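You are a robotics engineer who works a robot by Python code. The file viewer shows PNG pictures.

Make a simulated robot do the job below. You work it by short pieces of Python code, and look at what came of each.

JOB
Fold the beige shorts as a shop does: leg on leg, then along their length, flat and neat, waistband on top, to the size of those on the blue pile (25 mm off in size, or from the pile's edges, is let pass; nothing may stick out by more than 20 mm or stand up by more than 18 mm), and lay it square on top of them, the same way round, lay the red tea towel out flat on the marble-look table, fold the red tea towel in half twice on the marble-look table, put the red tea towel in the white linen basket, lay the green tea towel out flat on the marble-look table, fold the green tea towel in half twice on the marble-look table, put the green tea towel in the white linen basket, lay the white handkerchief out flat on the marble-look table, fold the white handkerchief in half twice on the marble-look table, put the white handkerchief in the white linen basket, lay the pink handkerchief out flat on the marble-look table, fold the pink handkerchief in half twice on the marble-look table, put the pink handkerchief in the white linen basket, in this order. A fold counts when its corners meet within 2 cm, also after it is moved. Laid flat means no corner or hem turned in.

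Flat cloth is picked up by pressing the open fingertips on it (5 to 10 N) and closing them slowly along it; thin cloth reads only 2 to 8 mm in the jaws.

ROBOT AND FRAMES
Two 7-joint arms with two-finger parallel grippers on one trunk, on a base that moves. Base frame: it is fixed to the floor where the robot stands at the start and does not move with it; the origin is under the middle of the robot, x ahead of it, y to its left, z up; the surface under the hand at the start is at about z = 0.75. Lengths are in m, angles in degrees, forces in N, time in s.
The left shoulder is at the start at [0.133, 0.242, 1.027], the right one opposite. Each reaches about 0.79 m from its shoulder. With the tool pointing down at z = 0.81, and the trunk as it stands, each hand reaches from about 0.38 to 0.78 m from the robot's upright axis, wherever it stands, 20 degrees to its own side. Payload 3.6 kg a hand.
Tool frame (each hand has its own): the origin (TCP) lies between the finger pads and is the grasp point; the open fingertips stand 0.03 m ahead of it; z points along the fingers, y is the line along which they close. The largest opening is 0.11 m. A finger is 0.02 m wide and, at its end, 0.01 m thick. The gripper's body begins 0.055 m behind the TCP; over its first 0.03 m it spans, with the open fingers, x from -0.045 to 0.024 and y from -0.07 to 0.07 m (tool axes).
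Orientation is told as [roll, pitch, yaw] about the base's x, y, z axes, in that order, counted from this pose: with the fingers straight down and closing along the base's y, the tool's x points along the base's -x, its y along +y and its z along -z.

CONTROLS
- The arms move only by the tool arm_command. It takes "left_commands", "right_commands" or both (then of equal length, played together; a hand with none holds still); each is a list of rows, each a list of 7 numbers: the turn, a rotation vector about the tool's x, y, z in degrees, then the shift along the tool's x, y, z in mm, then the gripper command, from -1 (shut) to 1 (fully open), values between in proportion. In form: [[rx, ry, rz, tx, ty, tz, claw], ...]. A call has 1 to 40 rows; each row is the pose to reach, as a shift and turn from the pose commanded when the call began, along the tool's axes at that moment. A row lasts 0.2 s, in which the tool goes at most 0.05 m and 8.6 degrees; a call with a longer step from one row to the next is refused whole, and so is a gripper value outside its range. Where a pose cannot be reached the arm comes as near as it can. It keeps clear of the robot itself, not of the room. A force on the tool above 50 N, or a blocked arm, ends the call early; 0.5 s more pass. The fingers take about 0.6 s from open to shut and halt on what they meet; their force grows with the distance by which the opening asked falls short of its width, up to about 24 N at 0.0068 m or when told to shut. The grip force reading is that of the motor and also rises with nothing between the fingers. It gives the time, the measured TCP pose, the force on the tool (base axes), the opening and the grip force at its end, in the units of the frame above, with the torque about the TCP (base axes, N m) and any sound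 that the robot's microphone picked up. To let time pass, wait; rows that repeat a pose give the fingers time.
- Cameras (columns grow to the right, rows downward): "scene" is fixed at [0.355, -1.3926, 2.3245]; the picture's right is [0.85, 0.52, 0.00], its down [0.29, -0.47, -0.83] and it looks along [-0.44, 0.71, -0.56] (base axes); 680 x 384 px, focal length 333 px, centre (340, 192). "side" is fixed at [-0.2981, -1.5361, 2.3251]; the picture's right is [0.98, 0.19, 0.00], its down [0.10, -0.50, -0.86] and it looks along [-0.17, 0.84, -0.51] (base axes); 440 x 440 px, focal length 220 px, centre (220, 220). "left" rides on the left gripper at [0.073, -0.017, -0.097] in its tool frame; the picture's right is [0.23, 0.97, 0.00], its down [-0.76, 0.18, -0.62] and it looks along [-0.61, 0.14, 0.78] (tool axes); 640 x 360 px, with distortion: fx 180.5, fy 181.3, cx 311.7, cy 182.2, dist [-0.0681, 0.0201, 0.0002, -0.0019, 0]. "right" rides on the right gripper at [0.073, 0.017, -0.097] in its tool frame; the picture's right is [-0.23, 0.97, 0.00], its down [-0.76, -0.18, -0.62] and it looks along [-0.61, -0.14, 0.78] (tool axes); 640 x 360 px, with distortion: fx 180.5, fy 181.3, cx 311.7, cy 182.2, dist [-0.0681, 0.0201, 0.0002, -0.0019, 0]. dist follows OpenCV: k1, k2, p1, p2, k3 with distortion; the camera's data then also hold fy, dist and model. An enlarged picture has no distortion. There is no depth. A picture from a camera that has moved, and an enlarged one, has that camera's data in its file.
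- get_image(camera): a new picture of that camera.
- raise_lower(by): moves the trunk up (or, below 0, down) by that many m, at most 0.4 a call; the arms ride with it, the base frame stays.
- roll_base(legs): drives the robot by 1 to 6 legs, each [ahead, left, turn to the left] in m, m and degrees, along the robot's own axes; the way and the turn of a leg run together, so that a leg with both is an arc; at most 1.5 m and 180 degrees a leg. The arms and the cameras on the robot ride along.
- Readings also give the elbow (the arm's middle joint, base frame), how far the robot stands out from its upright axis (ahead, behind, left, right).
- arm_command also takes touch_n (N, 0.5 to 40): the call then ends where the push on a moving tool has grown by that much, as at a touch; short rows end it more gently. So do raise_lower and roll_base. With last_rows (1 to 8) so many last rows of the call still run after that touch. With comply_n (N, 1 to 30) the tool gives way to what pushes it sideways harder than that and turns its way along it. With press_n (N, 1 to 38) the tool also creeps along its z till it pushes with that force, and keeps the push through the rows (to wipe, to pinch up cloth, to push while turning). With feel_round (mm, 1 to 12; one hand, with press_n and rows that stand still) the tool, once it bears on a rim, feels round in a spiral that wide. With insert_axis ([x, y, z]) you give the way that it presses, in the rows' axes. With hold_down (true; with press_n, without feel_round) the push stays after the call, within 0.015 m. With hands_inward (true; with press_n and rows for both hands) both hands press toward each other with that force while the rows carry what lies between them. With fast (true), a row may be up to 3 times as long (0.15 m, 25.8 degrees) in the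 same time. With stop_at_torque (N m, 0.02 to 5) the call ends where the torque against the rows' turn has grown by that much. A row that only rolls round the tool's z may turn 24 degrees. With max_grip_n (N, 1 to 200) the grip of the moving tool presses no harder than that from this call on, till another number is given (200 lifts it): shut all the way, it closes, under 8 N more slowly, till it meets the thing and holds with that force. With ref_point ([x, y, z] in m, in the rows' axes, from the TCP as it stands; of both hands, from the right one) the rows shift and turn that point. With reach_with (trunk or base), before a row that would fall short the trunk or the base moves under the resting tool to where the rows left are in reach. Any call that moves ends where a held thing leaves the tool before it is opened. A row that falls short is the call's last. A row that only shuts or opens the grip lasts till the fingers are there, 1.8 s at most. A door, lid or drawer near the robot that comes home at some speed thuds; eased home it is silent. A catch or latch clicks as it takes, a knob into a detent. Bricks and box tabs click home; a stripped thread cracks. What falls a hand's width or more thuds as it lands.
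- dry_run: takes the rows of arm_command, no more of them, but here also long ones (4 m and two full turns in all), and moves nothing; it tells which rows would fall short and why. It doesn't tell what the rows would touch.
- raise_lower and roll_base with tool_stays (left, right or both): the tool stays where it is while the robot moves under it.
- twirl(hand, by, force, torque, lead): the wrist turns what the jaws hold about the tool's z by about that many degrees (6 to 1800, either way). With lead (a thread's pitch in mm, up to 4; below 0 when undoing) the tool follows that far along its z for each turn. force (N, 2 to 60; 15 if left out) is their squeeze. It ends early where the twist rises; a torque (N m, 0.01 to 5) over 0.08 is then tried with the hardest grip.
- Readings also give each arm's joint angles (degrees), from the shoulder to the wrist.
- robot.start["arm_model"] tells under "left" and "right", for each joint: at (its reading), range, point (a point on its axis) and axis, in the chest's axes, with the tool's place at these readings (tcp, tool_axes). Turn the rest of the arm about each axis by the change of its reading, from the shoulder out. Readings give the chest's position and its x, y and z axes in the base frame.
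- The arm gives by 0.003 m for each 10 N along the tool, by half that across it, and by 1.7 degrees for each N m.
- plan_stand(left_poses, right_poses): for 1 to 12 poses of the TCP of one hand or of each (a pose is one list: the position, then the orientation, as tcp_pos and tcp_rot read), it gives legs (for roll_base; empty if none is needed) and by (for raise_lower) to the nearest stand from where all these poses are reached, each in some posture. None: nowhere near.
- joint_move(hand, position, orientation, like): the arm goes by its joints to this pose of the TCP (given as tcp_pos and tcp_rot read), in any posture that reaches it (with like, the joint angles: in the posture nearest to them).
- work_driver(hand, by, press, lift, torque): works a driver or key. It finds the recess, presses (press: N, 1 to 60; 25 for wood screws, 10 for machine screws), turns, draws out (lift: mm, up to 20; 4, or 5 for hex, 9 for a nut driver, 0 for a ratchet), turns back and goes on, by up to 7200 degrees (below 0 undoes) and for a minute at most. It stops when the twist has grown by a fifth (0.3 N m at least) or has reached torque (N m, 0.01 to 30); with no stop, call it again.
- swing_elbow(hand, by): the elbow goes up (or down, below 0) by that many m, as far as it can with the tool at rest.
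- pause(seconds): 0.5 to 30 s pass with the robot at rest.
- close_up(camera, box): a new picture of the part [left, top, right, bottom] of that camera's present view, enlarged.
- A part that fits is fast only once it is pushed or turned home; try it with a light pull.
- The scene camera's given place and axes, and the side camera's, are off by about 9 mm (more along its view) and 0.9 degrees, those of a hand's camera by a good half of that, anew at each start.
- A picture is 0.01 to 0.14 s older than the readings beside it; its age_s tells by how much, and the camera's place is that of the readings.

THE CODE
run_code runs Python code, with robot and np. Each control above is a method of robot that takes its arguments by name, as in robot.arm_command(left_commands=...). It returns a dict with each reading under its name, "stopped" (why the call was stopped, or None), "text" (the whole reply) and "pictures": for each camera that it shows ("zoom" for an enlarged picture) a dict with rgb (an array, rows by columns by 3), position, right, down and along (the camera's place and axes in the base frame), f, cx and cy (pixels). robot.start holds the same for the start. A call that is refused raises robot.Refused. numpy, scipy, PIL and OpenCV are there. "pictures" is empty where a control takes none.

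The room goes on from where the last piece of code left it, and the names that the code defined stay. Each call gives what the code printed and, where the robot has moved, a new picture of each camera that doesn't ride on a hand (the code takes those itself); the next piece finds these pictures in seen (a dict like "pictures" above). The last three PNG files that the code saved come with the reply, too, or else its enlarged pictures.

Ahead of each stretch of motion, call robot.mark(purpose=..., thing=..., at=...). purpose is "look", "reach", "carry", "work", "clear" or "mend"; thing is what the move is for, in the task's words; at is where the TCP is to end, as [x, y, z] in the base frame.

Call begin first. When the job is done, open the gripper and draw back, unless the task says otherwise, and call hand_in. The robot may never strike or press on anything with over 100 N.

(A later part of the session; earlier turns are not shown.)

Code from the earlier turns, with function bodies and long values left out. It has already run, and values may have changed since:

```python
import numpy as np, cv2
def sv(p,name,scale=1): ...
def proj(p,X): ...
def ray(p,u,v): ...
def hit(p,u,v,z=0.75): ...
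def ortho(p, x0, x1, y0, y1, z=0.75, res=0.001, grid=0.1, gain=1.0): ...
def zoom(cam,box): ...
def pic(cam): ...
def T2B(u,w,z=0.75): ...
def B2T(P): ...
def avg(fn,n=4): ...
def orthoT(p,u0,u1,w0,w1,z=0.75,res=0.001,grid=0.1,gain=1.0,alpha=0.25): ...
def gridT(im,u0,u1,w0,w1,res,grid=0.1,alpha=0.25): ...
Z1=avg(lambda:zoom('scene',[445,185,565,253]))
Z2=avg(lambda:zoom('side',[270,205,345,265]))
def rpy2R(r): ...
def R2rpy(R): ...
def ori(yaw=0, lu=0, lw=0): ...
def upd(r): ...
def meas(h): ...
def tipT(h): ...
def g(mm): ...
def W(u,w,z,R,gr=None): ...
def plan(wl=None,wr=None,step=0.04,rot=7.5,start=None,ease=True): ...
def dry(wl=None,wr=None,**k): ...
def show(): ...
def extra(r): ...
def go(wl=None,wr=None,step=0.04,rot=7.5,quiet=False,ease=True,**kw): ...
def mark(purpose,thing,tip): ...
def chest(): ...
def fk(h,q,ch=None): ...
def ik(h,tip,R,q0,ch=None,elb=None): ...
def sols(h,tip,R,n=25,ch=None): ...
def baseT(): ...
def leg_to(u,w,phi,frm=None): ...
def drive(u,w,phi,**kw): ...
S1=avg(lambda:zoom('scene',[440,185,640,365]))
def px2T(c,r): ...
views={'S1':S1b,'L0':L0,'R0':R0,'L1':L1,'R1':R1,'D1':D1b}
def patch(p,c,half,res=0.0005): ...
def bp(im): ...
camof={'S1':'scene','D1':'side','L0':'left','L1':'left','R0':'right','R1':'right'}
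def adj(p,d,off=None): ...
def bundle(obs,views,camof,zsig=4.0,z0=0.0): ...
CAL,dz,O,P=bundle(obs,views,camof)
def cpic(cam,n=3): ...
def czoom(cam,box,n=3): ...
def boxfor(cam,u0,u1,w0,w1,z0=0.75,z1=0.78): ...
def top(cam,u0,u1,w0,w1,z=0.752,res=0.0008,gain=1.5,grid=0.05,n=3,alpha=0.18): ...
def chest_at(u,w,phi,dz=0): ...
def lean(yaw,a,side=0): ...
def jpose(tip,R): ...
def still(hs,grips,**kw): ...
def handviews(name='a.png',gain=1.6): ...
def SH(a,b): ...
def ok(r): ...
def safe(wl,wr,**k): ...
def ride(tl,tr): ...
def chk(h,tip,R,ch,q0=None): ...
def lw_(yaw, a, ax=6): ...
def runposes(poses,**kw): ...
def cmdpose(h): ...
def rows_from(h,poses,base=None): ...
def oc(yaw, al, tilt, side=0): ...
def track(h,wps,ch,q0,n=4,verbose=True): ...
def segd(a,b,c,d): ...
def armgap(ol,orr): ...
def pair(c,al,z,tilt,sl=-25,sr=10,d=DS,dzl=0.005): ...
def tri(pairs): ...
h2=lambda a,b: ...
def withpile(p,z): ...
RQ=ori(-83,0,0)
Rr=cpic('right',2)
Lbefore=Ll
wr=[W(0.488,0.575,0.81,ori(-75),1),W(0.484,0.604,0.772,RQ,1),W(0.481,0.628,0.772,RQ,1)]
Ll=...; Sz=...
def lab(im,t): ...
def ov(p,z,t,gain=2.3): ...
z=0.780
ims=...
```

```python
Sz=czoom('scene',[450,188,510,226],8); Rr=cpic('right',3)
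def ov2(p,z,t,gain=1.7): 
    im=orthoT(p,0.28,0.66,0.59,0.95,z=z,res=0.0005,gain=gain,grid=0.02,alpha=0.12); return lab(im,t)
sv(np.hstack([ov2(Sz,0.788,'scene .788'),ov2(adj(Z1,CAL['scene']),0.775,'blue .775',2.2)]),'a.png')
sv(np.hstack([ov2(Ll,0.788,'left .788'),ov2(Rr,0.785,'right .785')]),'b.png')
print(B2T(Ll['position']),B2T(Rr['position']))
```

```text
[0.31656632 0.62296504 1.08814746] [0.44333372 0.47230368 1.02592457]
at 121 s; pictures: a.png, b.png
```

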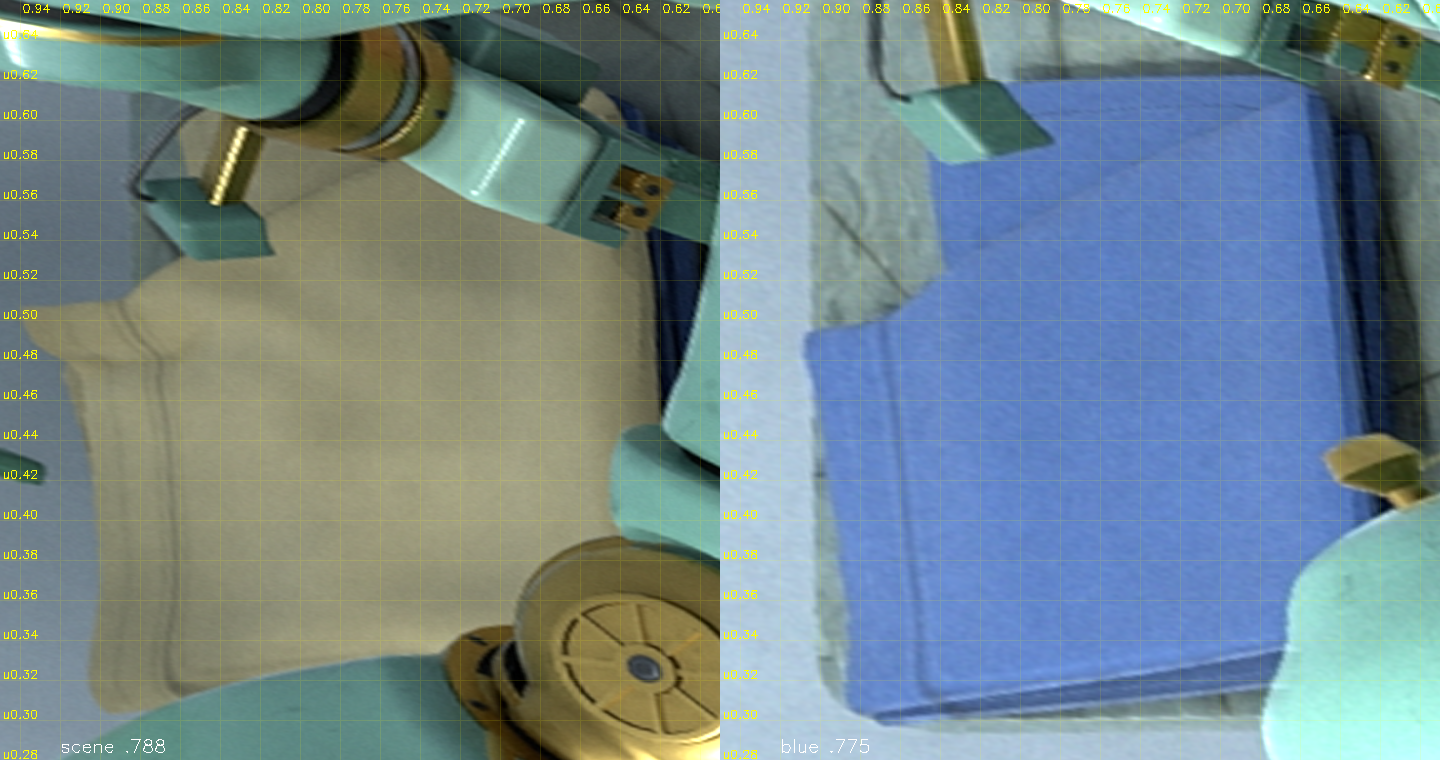

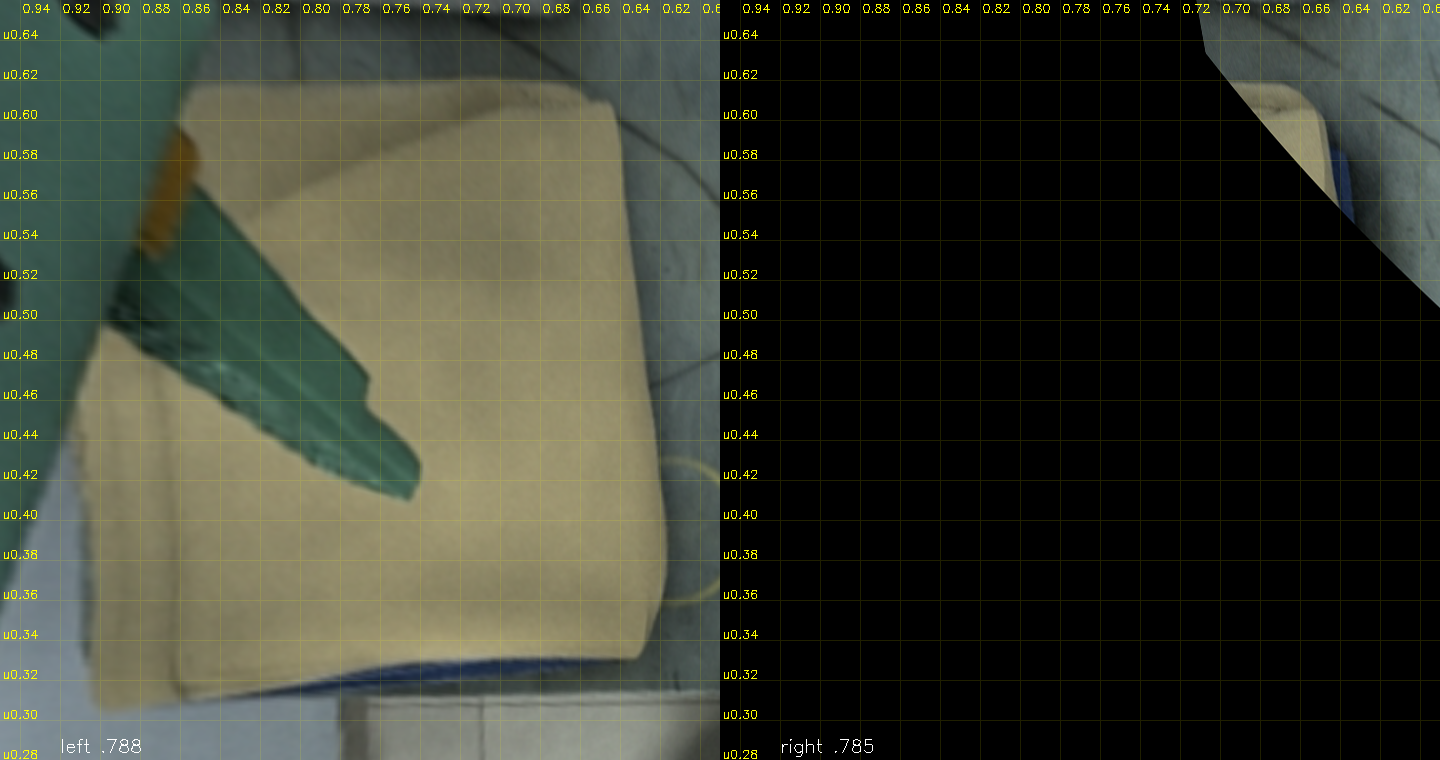

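```python
Lbefore=Ll
RS=ori(-83,0,0)
wr=[W(0.48,0.66,0.87,ori(-70),1),W(0.455,0.80,0.825,RS,1),W(0.455,0.805,0.799,RS,1)]
w3=[W(0.454,0.815,0.79,RS,1)]
r=dry(None,wr+w3)
```

```text
dry 12 rows: every row is in reach
at 121 s; pictures: scene, side
```

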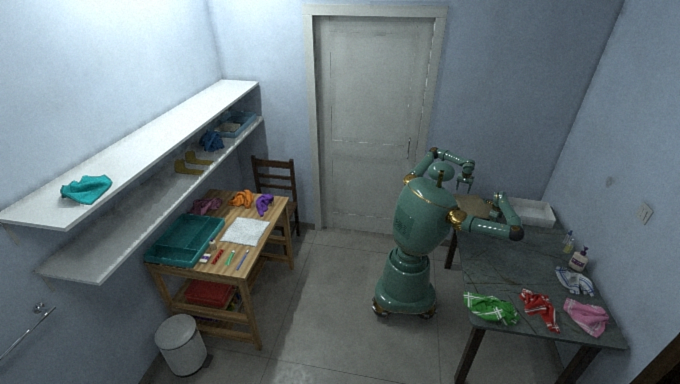

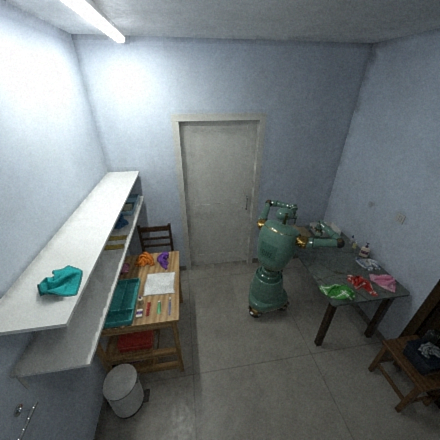

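```python
mark('work','beige shorts',(0.454,0.815,0.79))
go(None,wr,step=[0.045,0.045,0.02],quiet=True)
ps=[W(0.455,0.805,0.795,RS,1)]*6+[W(0.455-0.0013*s,0.805+0.0105*s,0.795,RS,1) for s in (0.25,0.5,0.75,1,1)]
runposes({'right':ps},press_n=4); show()
La=cpic('left',3)
mark('clear','beige shorts',(0.52,0.50,0.92))
t=tipT('right')
go(None,[W(t[0],t[1]-0.002,0.83,RS,1),W(0.53,0.66,0.90,ori(-60),g(80)),W(0.58,0.42,0.90,ori(-30),g(60))],step=[0.025,0.045,0.045])
Ll=cpic('left',3)
sv(np.hstack([ov2(Lbefore,0.788,'before'),ov2(Ll,0.788,'after')]),'a.png')
Sz=czoom('scene',[450,188,510,226],6); sv(np.clip(Sz['rgb']*1.8,0,255),'b.png',2)
```

```text
>> right joints allow a turn about the tool's z of: [220.0, -130.0]
  >> right joints allow a turn about the tool's z of: [220.0, -130.0]
left tip [0.3301 0.6999 0.9584] rot [0.0, -0.2, 90.0] F [-0.2, 0.0, -0.3] w 0.0697 gf 0.0 elb [0.107 0.882 1.155] q [133.7, 22.9, -90.8, 105.9, -102.4, 112.9, -102.1]
right tip [0.454  0.8137 0.7902] rot [0.3, -0.1, -63.2] F [1.3, -1.9, 3.8] w 0.1098 gf 0.0 elb [0.424 0.526 1.025] q [108.3, -13.5, -95.1, 38.2, -119.5, 105.0, -39.8]
t 126.9 base [-0.003  0.37 ] 38.4 chest [0.09  0.44  1.034] stopped None
  >> right joints allow a turn about the tool's z of: [300.0, -70.0]
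left tip [0.3302 0.7003 0.9582] rot [0.0, -0.2, 90.0] F [-0.3, 0.3, -0.2] w 0.0697 gf 0.1 elb [0.107 0.884 1.155] q [133.8, 23.0, -90.7, 105.9, -102.3, 113.0, -102.2]
right tip [0.5802 0.4209 0.8989] rot [0.3, 0.2, -9.8] F [-0.1, 0.1, -0.2] w 0.0609 gf 0.0 elb [0.535 0.135 1.086] q [133.8, 66.2, -102.7, 115.1, -115.5, 116.6, -102.4]
t 130.8 base [-0.003  0.37 ] 38.4 chest [0.09  0.441 1.033] stopped None
at 131 s; pictures: scene, side, a.png, b.png
```

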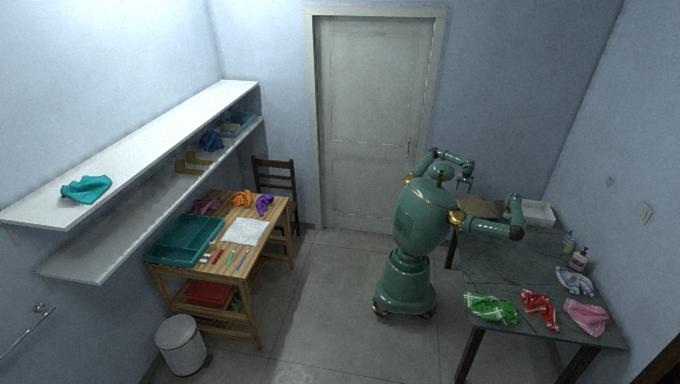

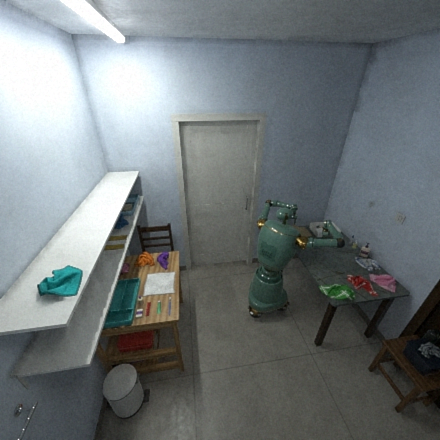

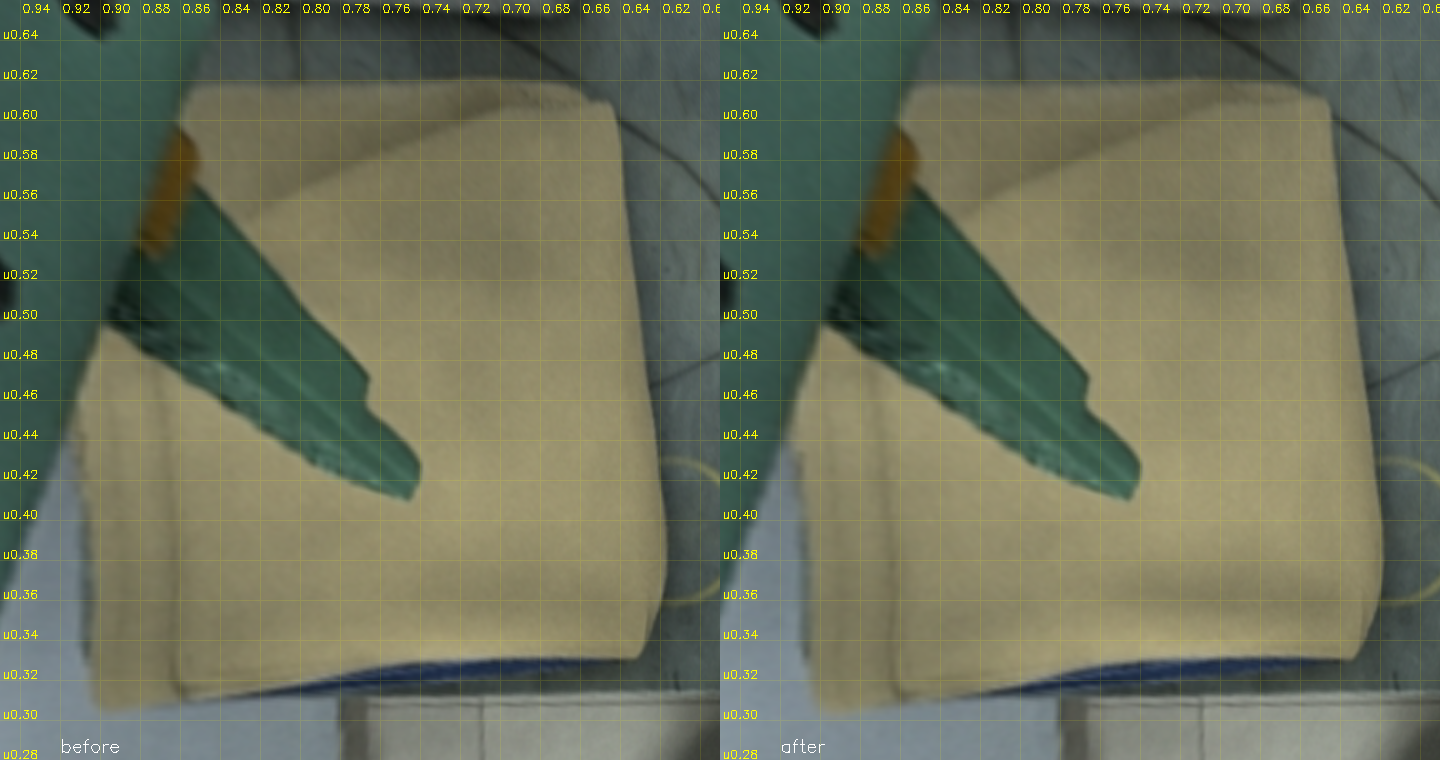

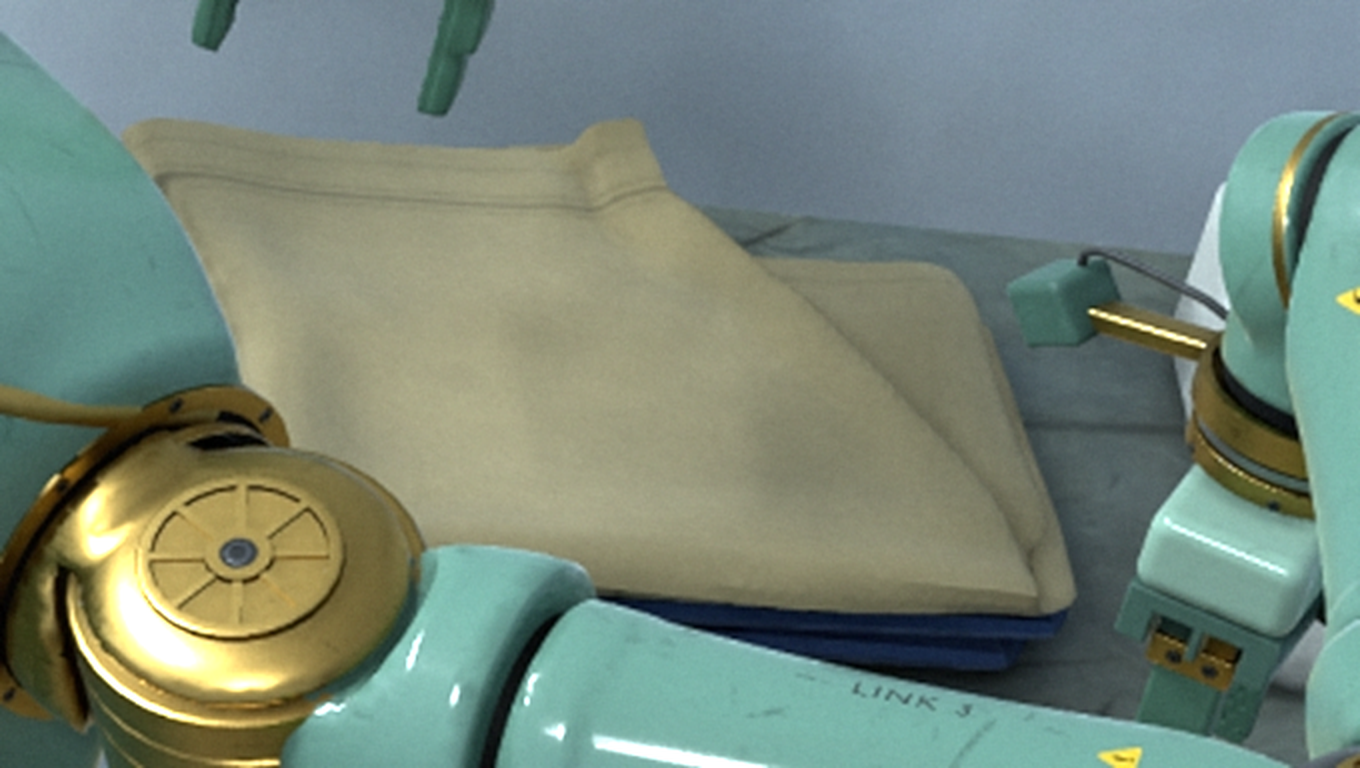

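```python
RS1=czoom('scene',boxfor('scene',0.58,0.82,-0.23,0.07,0.75,0.80),6); RD1=czoom('side',boxfor('side',0.58,0.82,-0.23,0.07,0.75,0.80),6)
GS1=czoom('scene',boxfor('scene',0.28,0.60,-0.27,0.0,0.75,0.80),6); GD1=czoom('side',boxfor('side',0.28,0.60,-0.27,0.0,0.75,0.80),6)
sv(np.clip(RS1['rgb']*1.6,0,255),'a.png',2); sv(np.clip(RD1['rgb']*1.6,0,255),'b.png',1.6)
mark('reach','red tea towel',(0.62,-0.08,0.90))
drive(0.05,0.21,-3)
Rr=cpic('right',3); sv(np.clip(Rr['rgb']*1.5,0,255),'c.png',2)
```

```text
left tip [0.5195 0.2378 0.9582] rot [0.0, -0.2, 48.3] F [0.1, 0.5, -0.5] w 0.0697 gf 0.1 elb [0.475 0.522 1.155] q [133.8, 22.9, -90.7, 105.9, -102.3, 113.0, -102.2]
right tip [ 0.5209 -0.1371  0.8994] rot [0.2, 0.1, -51.6] F [-0.1, 0.3, -0.2] w 0.0609 gf 0.1 elb [ 0.297 -0.321  1.087] q [133.8, 66.0, -102.8, 115.0, -115.5, 116.7, -102.3]
t 133.2 base [0.055 0.207] -3.3 chest [0.168 0.203 1.033] stopped None
at 133 s; pictures: scene, side, a.png, b.png, c.png
```

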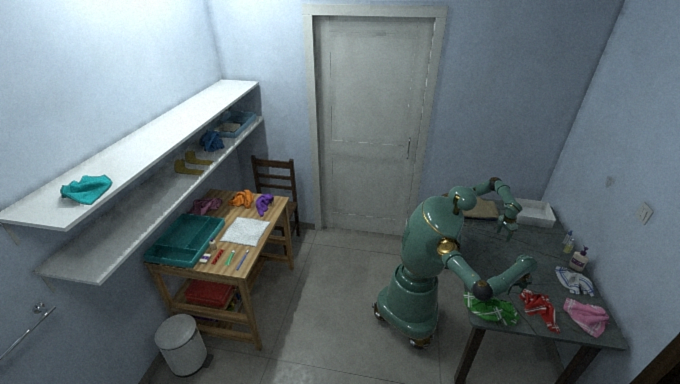

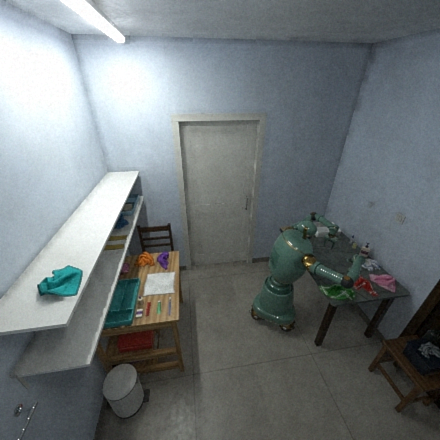

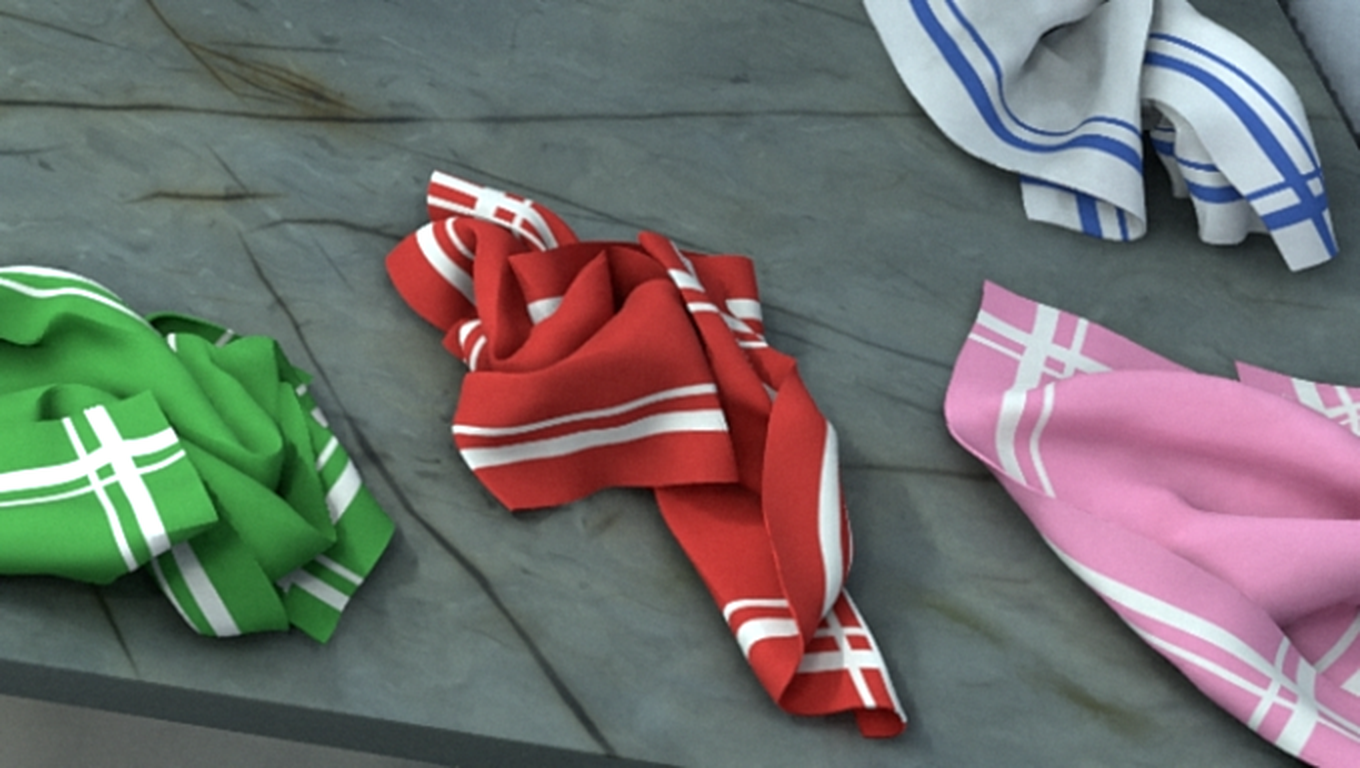

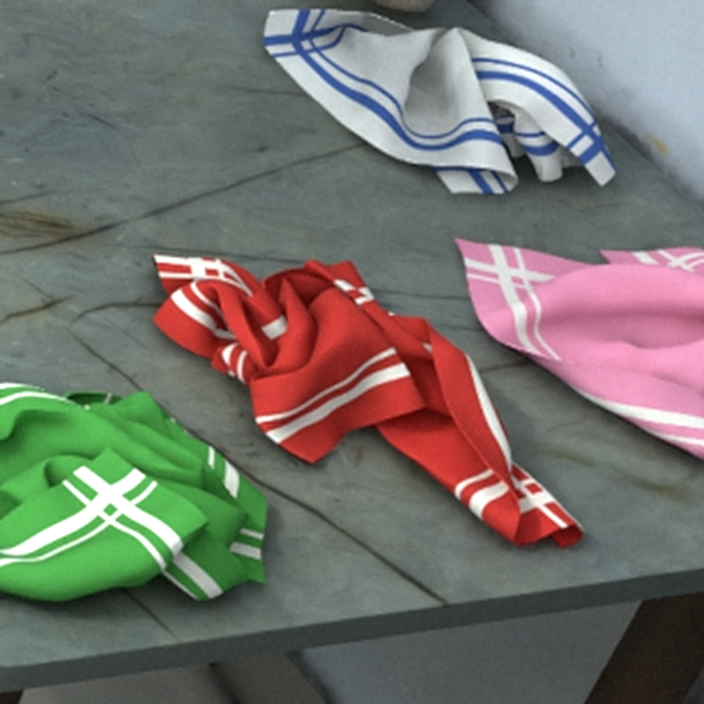

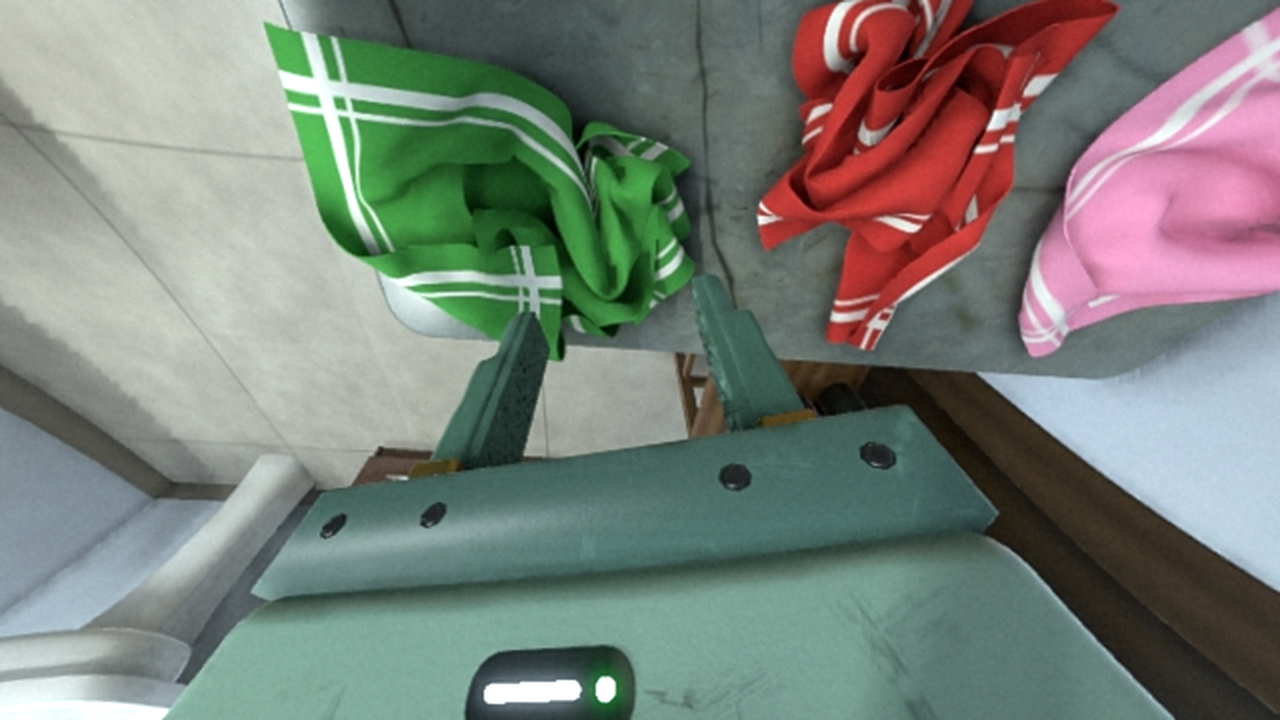

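```python
RR0=Rr
mark('reach','red tea towel',(0.61,0.07,0.87))
safe([W(0.61,0.075,0.87,ori(0,0,-10),g(50))],[W(0.53,-0.14,0.90,ori(10),g(50))],step=0.04)
Ll=cpic('left',3); Rr=cpic('right',3)
sv(np.clip(Ll['rgb']*1.5,0,255),'a.png',2); sv(np.clip(Rr['rgb']*1.5,0,255),'b.png',2)
```

```text
dry 12 rows: right hand would fall short: row 11, 12 (row 11: joint 3, 7 at its end (1 is at the shoulder); short by 0.001 m and 3.0 degrees; another posture of the arm reaches the last pose; with reach_with the robot looks for a place from which the rows are in reach)
NOT MOVED
at 133 s; pictures: scene, side, a.png, b.png
```

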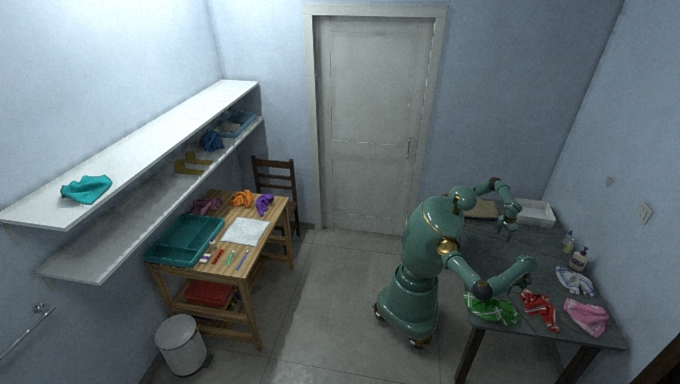

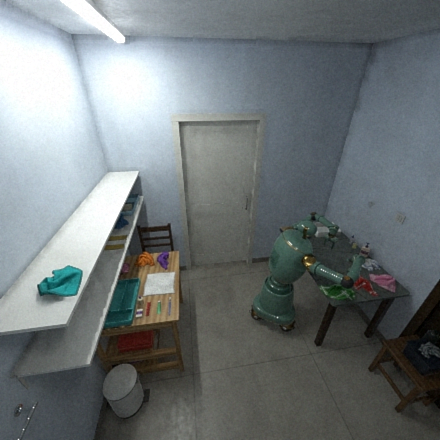

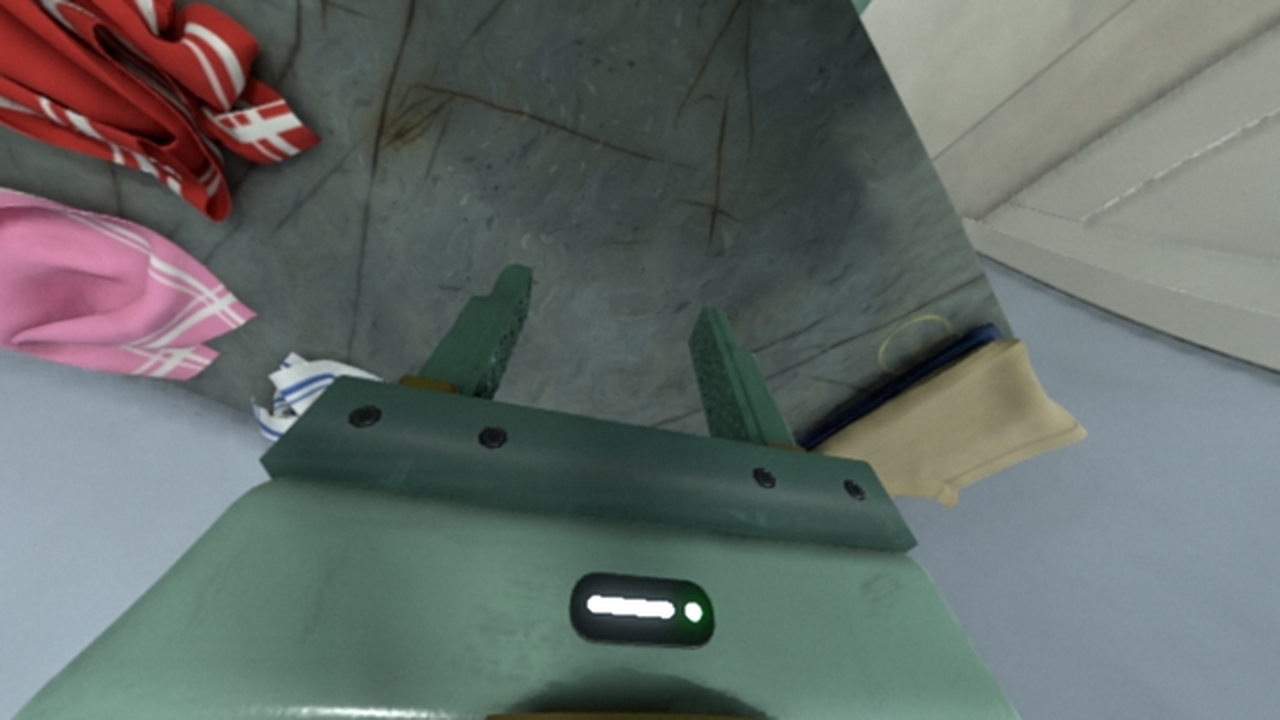

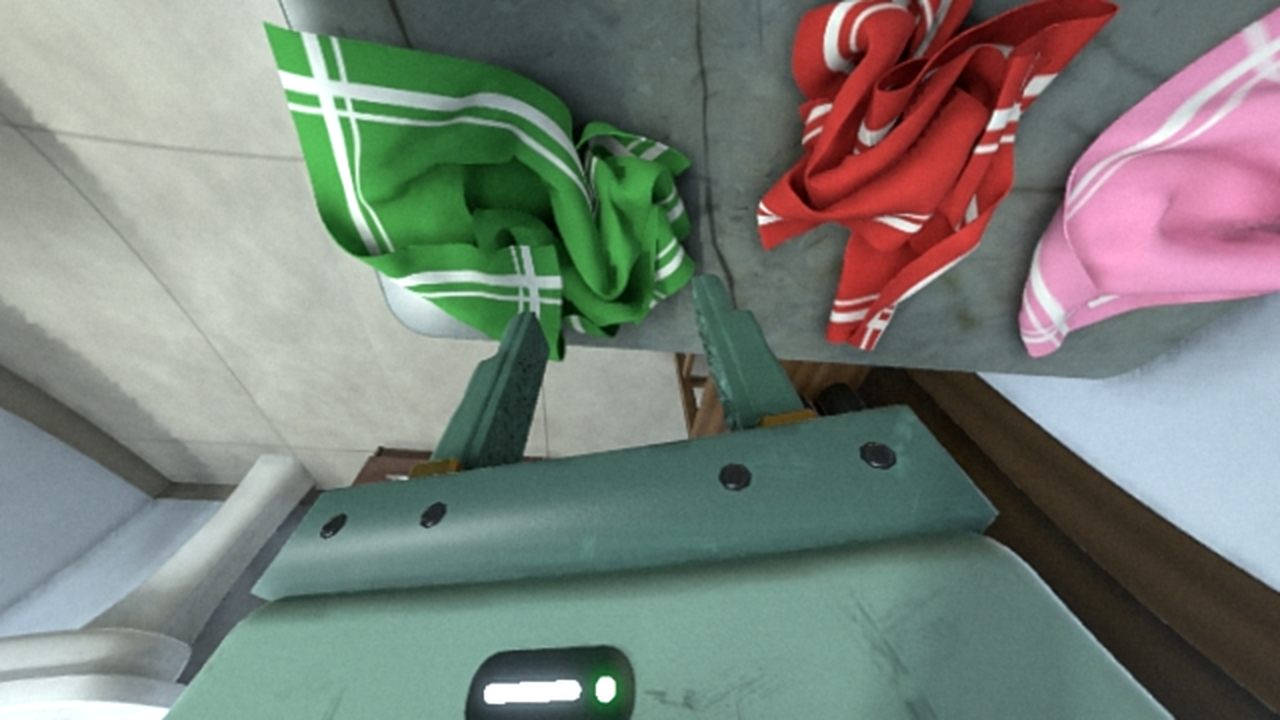

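```python
zl=czoom('left',[60,0,180,110],3)
zs=czoom('scene',boxfor('scene',0.62,0.72,-0.03,0.05,0.75,0.79),6)
sv(np.clip(zl['rgb']*1.5,0,255),'a.png',2); sv(np.clip(zs['rgb']*1.5,0,255),'b.png',2)
```

```text
at 133 s; pictures: a.png, b.png
```

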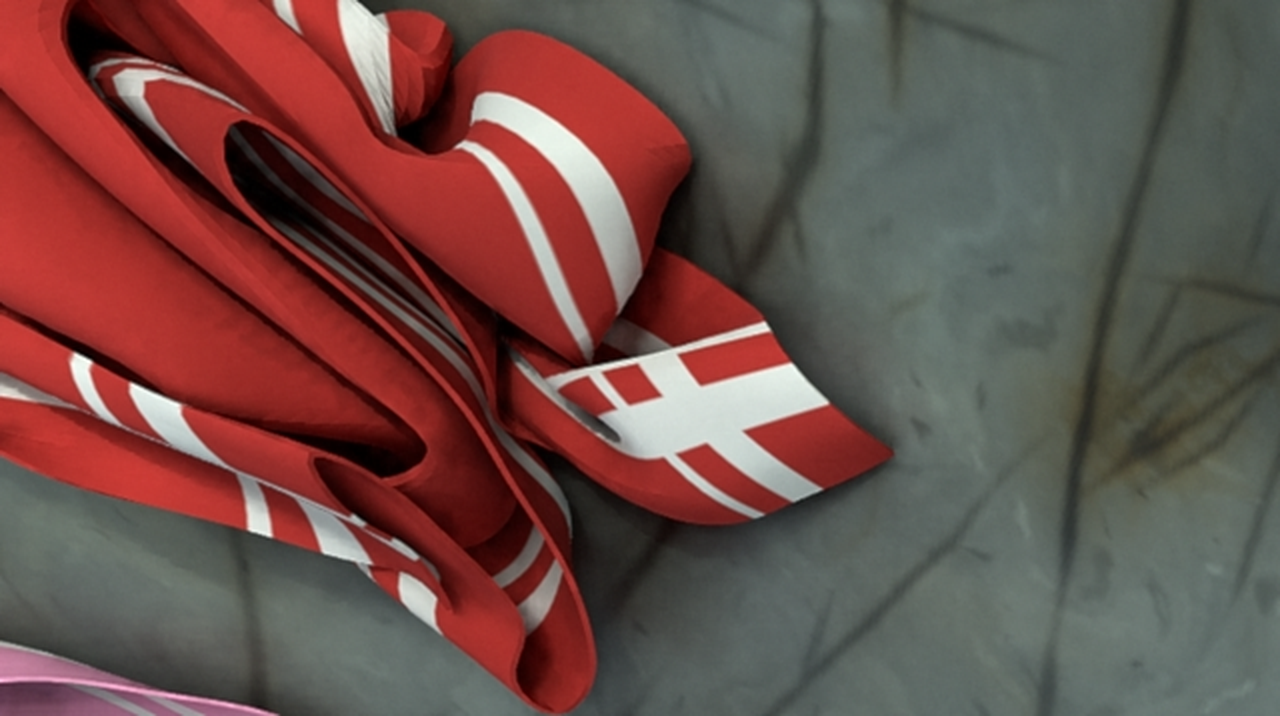

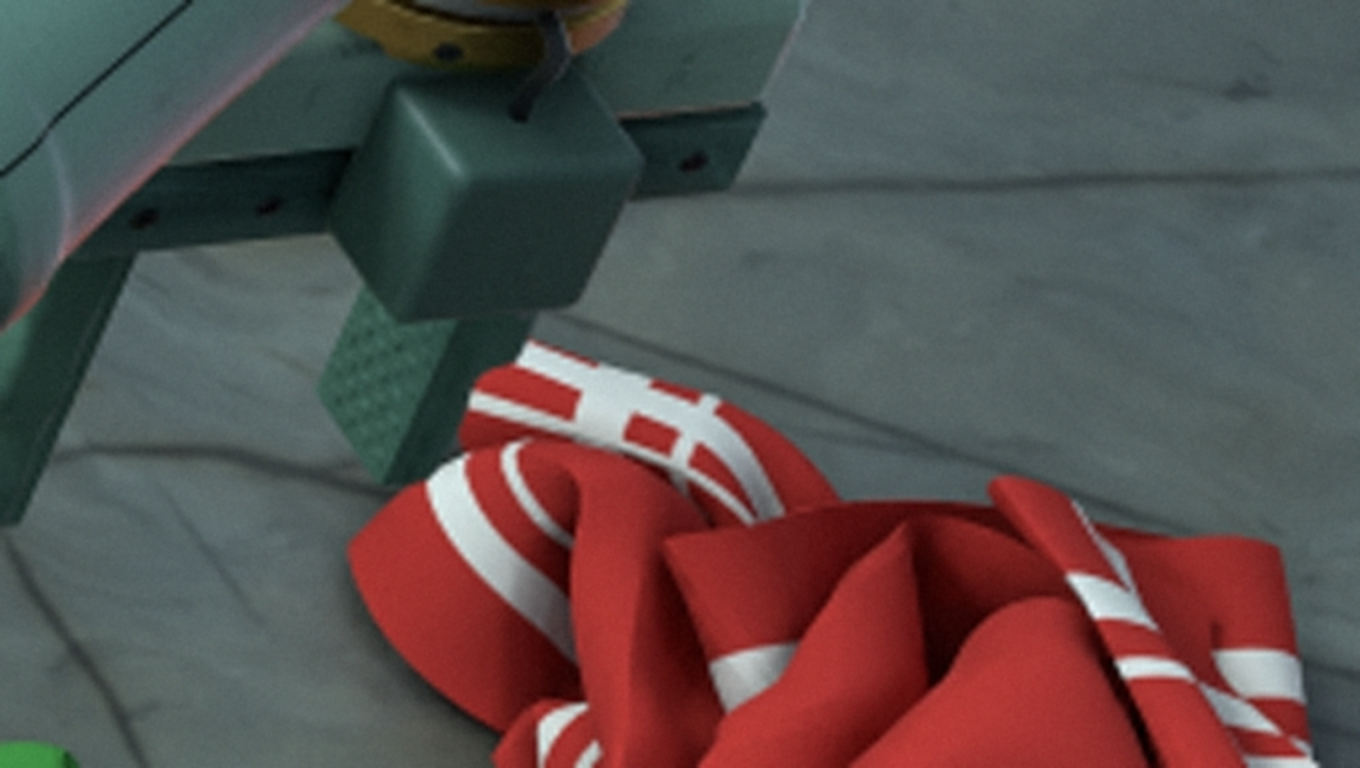

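```python
for nm,a,b in[('thick end',(810,385),(527,350)),('thin end',(768,327),(472,402)),('cross',(705,410),(622,388)),('thin x',(598,378),(682,465))]:
    print(nm,tri([(zl,h2(*a)),(zs,h2(*b))]))
for nm,a in[('tip',(893,455)),('thick2 end',(808,495)),('thin2 end',(758,517))]:
    print(nm,[np.round(B2T(hit(zl,*h2(*a),z=z)),3) for z in(0.752,0.762,0.772,0.782)])
```

```text
thick end (array([0.6436, 0.0148, 0.7656]), array([4.2, 4.2]))
thin end (array([0.6356, 0.0043, 0.763 ]), array([1.2, 1.2]))
cross (array([0.6574, 0.0029, 0.7739]), array([1.1, 1.1]))
thin x (array([ 0.6637, -0.0147,  0.7763]), array([0.1, 0.1]))
tip [array([0.649, 0.028, 0.752]), array([0.643, 0.032, 0.762]), array([0.637, 0.037, 0.772]), array([0.632, 0.042, 0.782])]
thick2 end [array([0.673, 0.014, 0.752]), array([0.667, 0.019, 0.762]), array([0.661, 0.024, 0.772]), array([0.654, 0.029, 0.782])]
thin2 end [array([0.688, 0.005, 0.752]), array([0.681, 0.01 , 0.762]), array([0.674, 0.016, 0.772]), array([0.667, 0.021, 0.782])]
at 133 s; pictures: none, as the robot has not moved
```

```python
RG=ori(-159)
mark('reach','red tea towel',(0.650,0.021,0.80))
safe([W(0.50,0.36,0.96,ori(35,0,-10),g(50))],[W(0.648,0.024,0.825,RG,g(36))],step=0.04)
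zr=czoom('right',[200,20,440,190],2); sv(np.clip(zr['rgb']*1.5,0,255),'a.png',2)
for nm,P_ in[('c',(0.650,0.021,0.755)),('tip',(0.646,0.031,0.755))]: print(nm,proj(zr,T2B(*P_))*2)
```

```text
dry 13 rows: every row is in reach
  >> left joints allow a turn about the tool's z of: [60.0, -280.0] | right joints allow a turn about the tool's z of: [200.0, -170.0]
left tip [0.5002 0.3602 0.9601] rot [-8.4, 5.7, 54.4] F [0.2, 0.5, -0.2] w 0.0507 gf 0.0 elb [0.405 0.665 1.113] q [132.0, 53.3, -86.5, 123.2, -99.1, 110.5, -104.9]
right tip [0.6481 0.0239 0.824 ] rot [0.1, -0.1, -139.1] F [0.0, -0.2, -0.6] w 0.0358 gf 0.0 elb [ 0.449 -0.186  1.04 ] q [111.2, 30.0, -90.9, 85.8, -123.6, 110.5, -4.2]
t 136.3 base [0.055 0.207] -3.3 chest [0.168 0.203 1.033] stopped None
c [602.83395071 449.19366981]
tip [565.12380995 458.55250161]
at 136 s; pictures: scene, side, a.png
```

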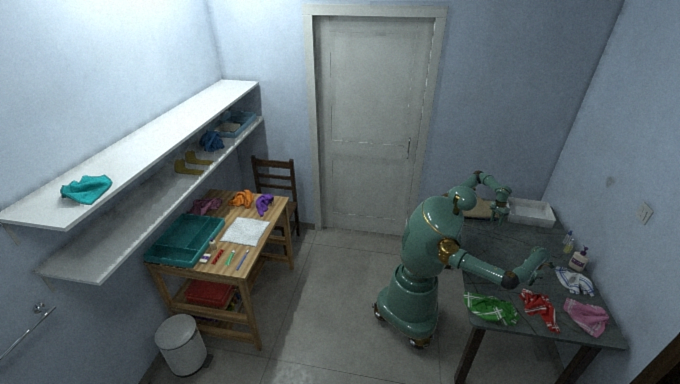

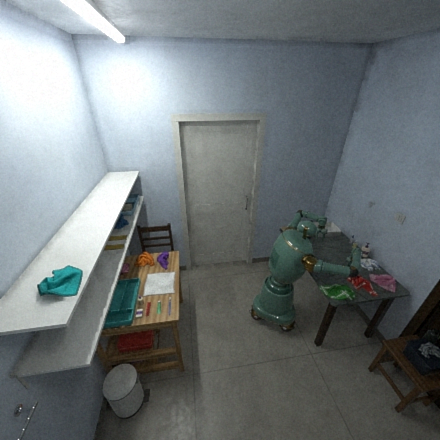

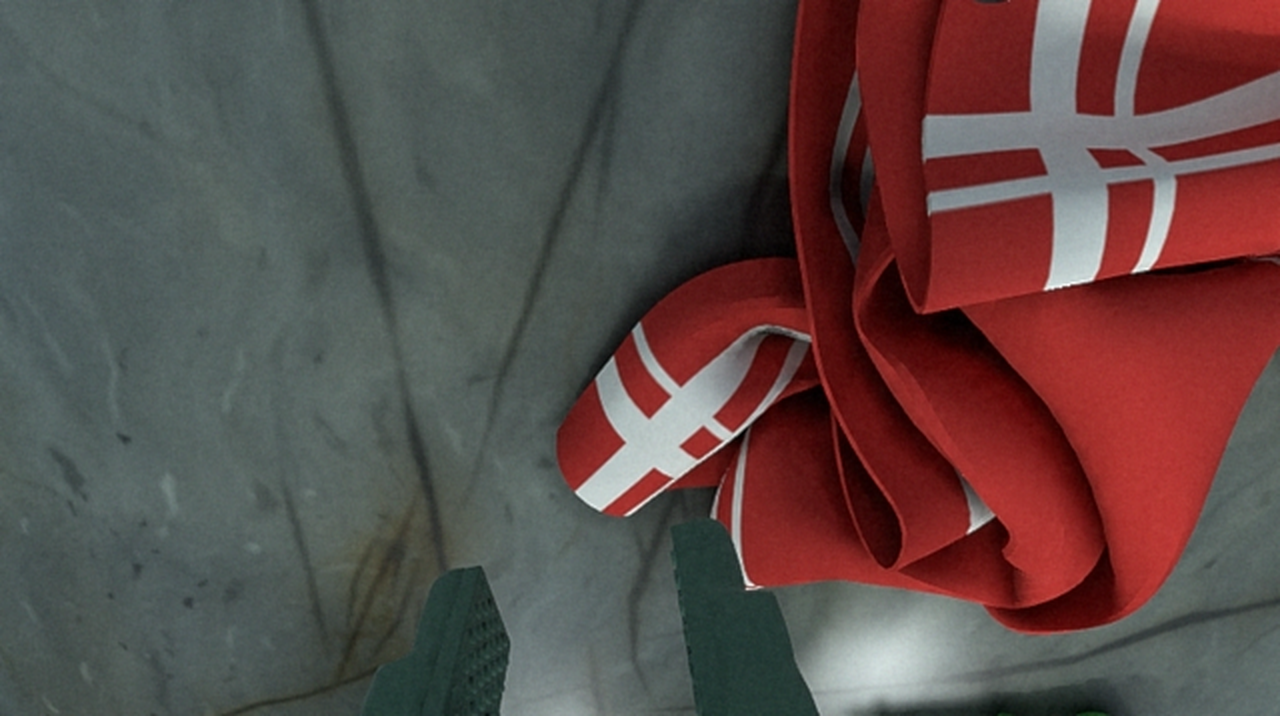

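```python
def pinch(hs,op,n=5,pre=4,**kw):
    k=max(2,int(np.ceil(op/9)))
    gs=[g(op)]*pre+[g(op*(1-(i+1)/k)) for i in range(k)]+[-1]
    return still(hs,gs,press_n=n,**kw)
mark('reach','red tea towel',(0.649,0.022,0.75))
go(None,[W(0.649,0.023,0.756,RG,g(36))],step=0.022,quiet=True)
pinch(['right'],36,5); show()
a=czoom('right',[230,70,400,200],2)['rgb']
mark('work','red tea towel',(0.64,0.03,0.85))
go(None,[W(0.647,0.025,0.83,RG,-1)],step=0.02)
b=czoom('right',[230,70,400,200],2)['rgb']
sv(np.clip(np.vstack([a,b])*1.6,0,255),'a.png',1.5)
```

```text
>> right joints allow a turn about the tool's z of: [190.0, -170.0]
  >> left_mean force: [0.24, 0.58, -0.17] | right_mean force: [0.18, -0.28, 4.27] | right joints allow a turn about the tool's z of: [190.0, -180.0]
left tip [0.4999 0.3604 0.9603] rot [-8.4, 5.6, 54.4] F [0.1, 0.6, -0.2] w 0.0507 gf 0.1 elb [0.405 0.665 1.113] q [132.0, 53.3, -86.5, 123.2, -99.2, 110.5, -104.9]
right tip [0.6489 0.0233 0.7504] rot [0.0, 0.0, -139.0] F [0.3, 0.0, 4.9] w 0.0022 gf 5.6 elb [ 0.449 -0.185  0.999] q [102.9, 29.7, -91.9, 84.6, -126.3, 102.4, -1.0]
t 144.8 base [0.055 0.207] -3.3 chest [0.168 0.203 1.033] stopped None
  >> right joints allow a turn about the tool's z of: [200.0, -170.0]
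left tip [0.5001 0.3603 0.9601] rot [-8.4, 5.7, 54.4] F [0.2, 0.4, -0.1] w 0.0507 gf 0.1 elb [0.405 0.665 1.113] q [132.0, 53.2, -86.5, 123.2, -99.1, 110.5, -104.9]
right tip [0.6473 0.0256 0.8288] rot [0.0, -0.1, -139.0] F [0.1, 0.0, -0.2] w 0.0022 gf 5.3 elb [ 0.449 -0.186  1.044] q [112.1, 29.9, -91.3, 85.8, -122.7, 110.6, -4.2]
t 146.2 base [0.055 0.207] -3.3 chest [0.168 0.203 1.033] stopped None
at 146 s; pictures: scene, side, a.png
```

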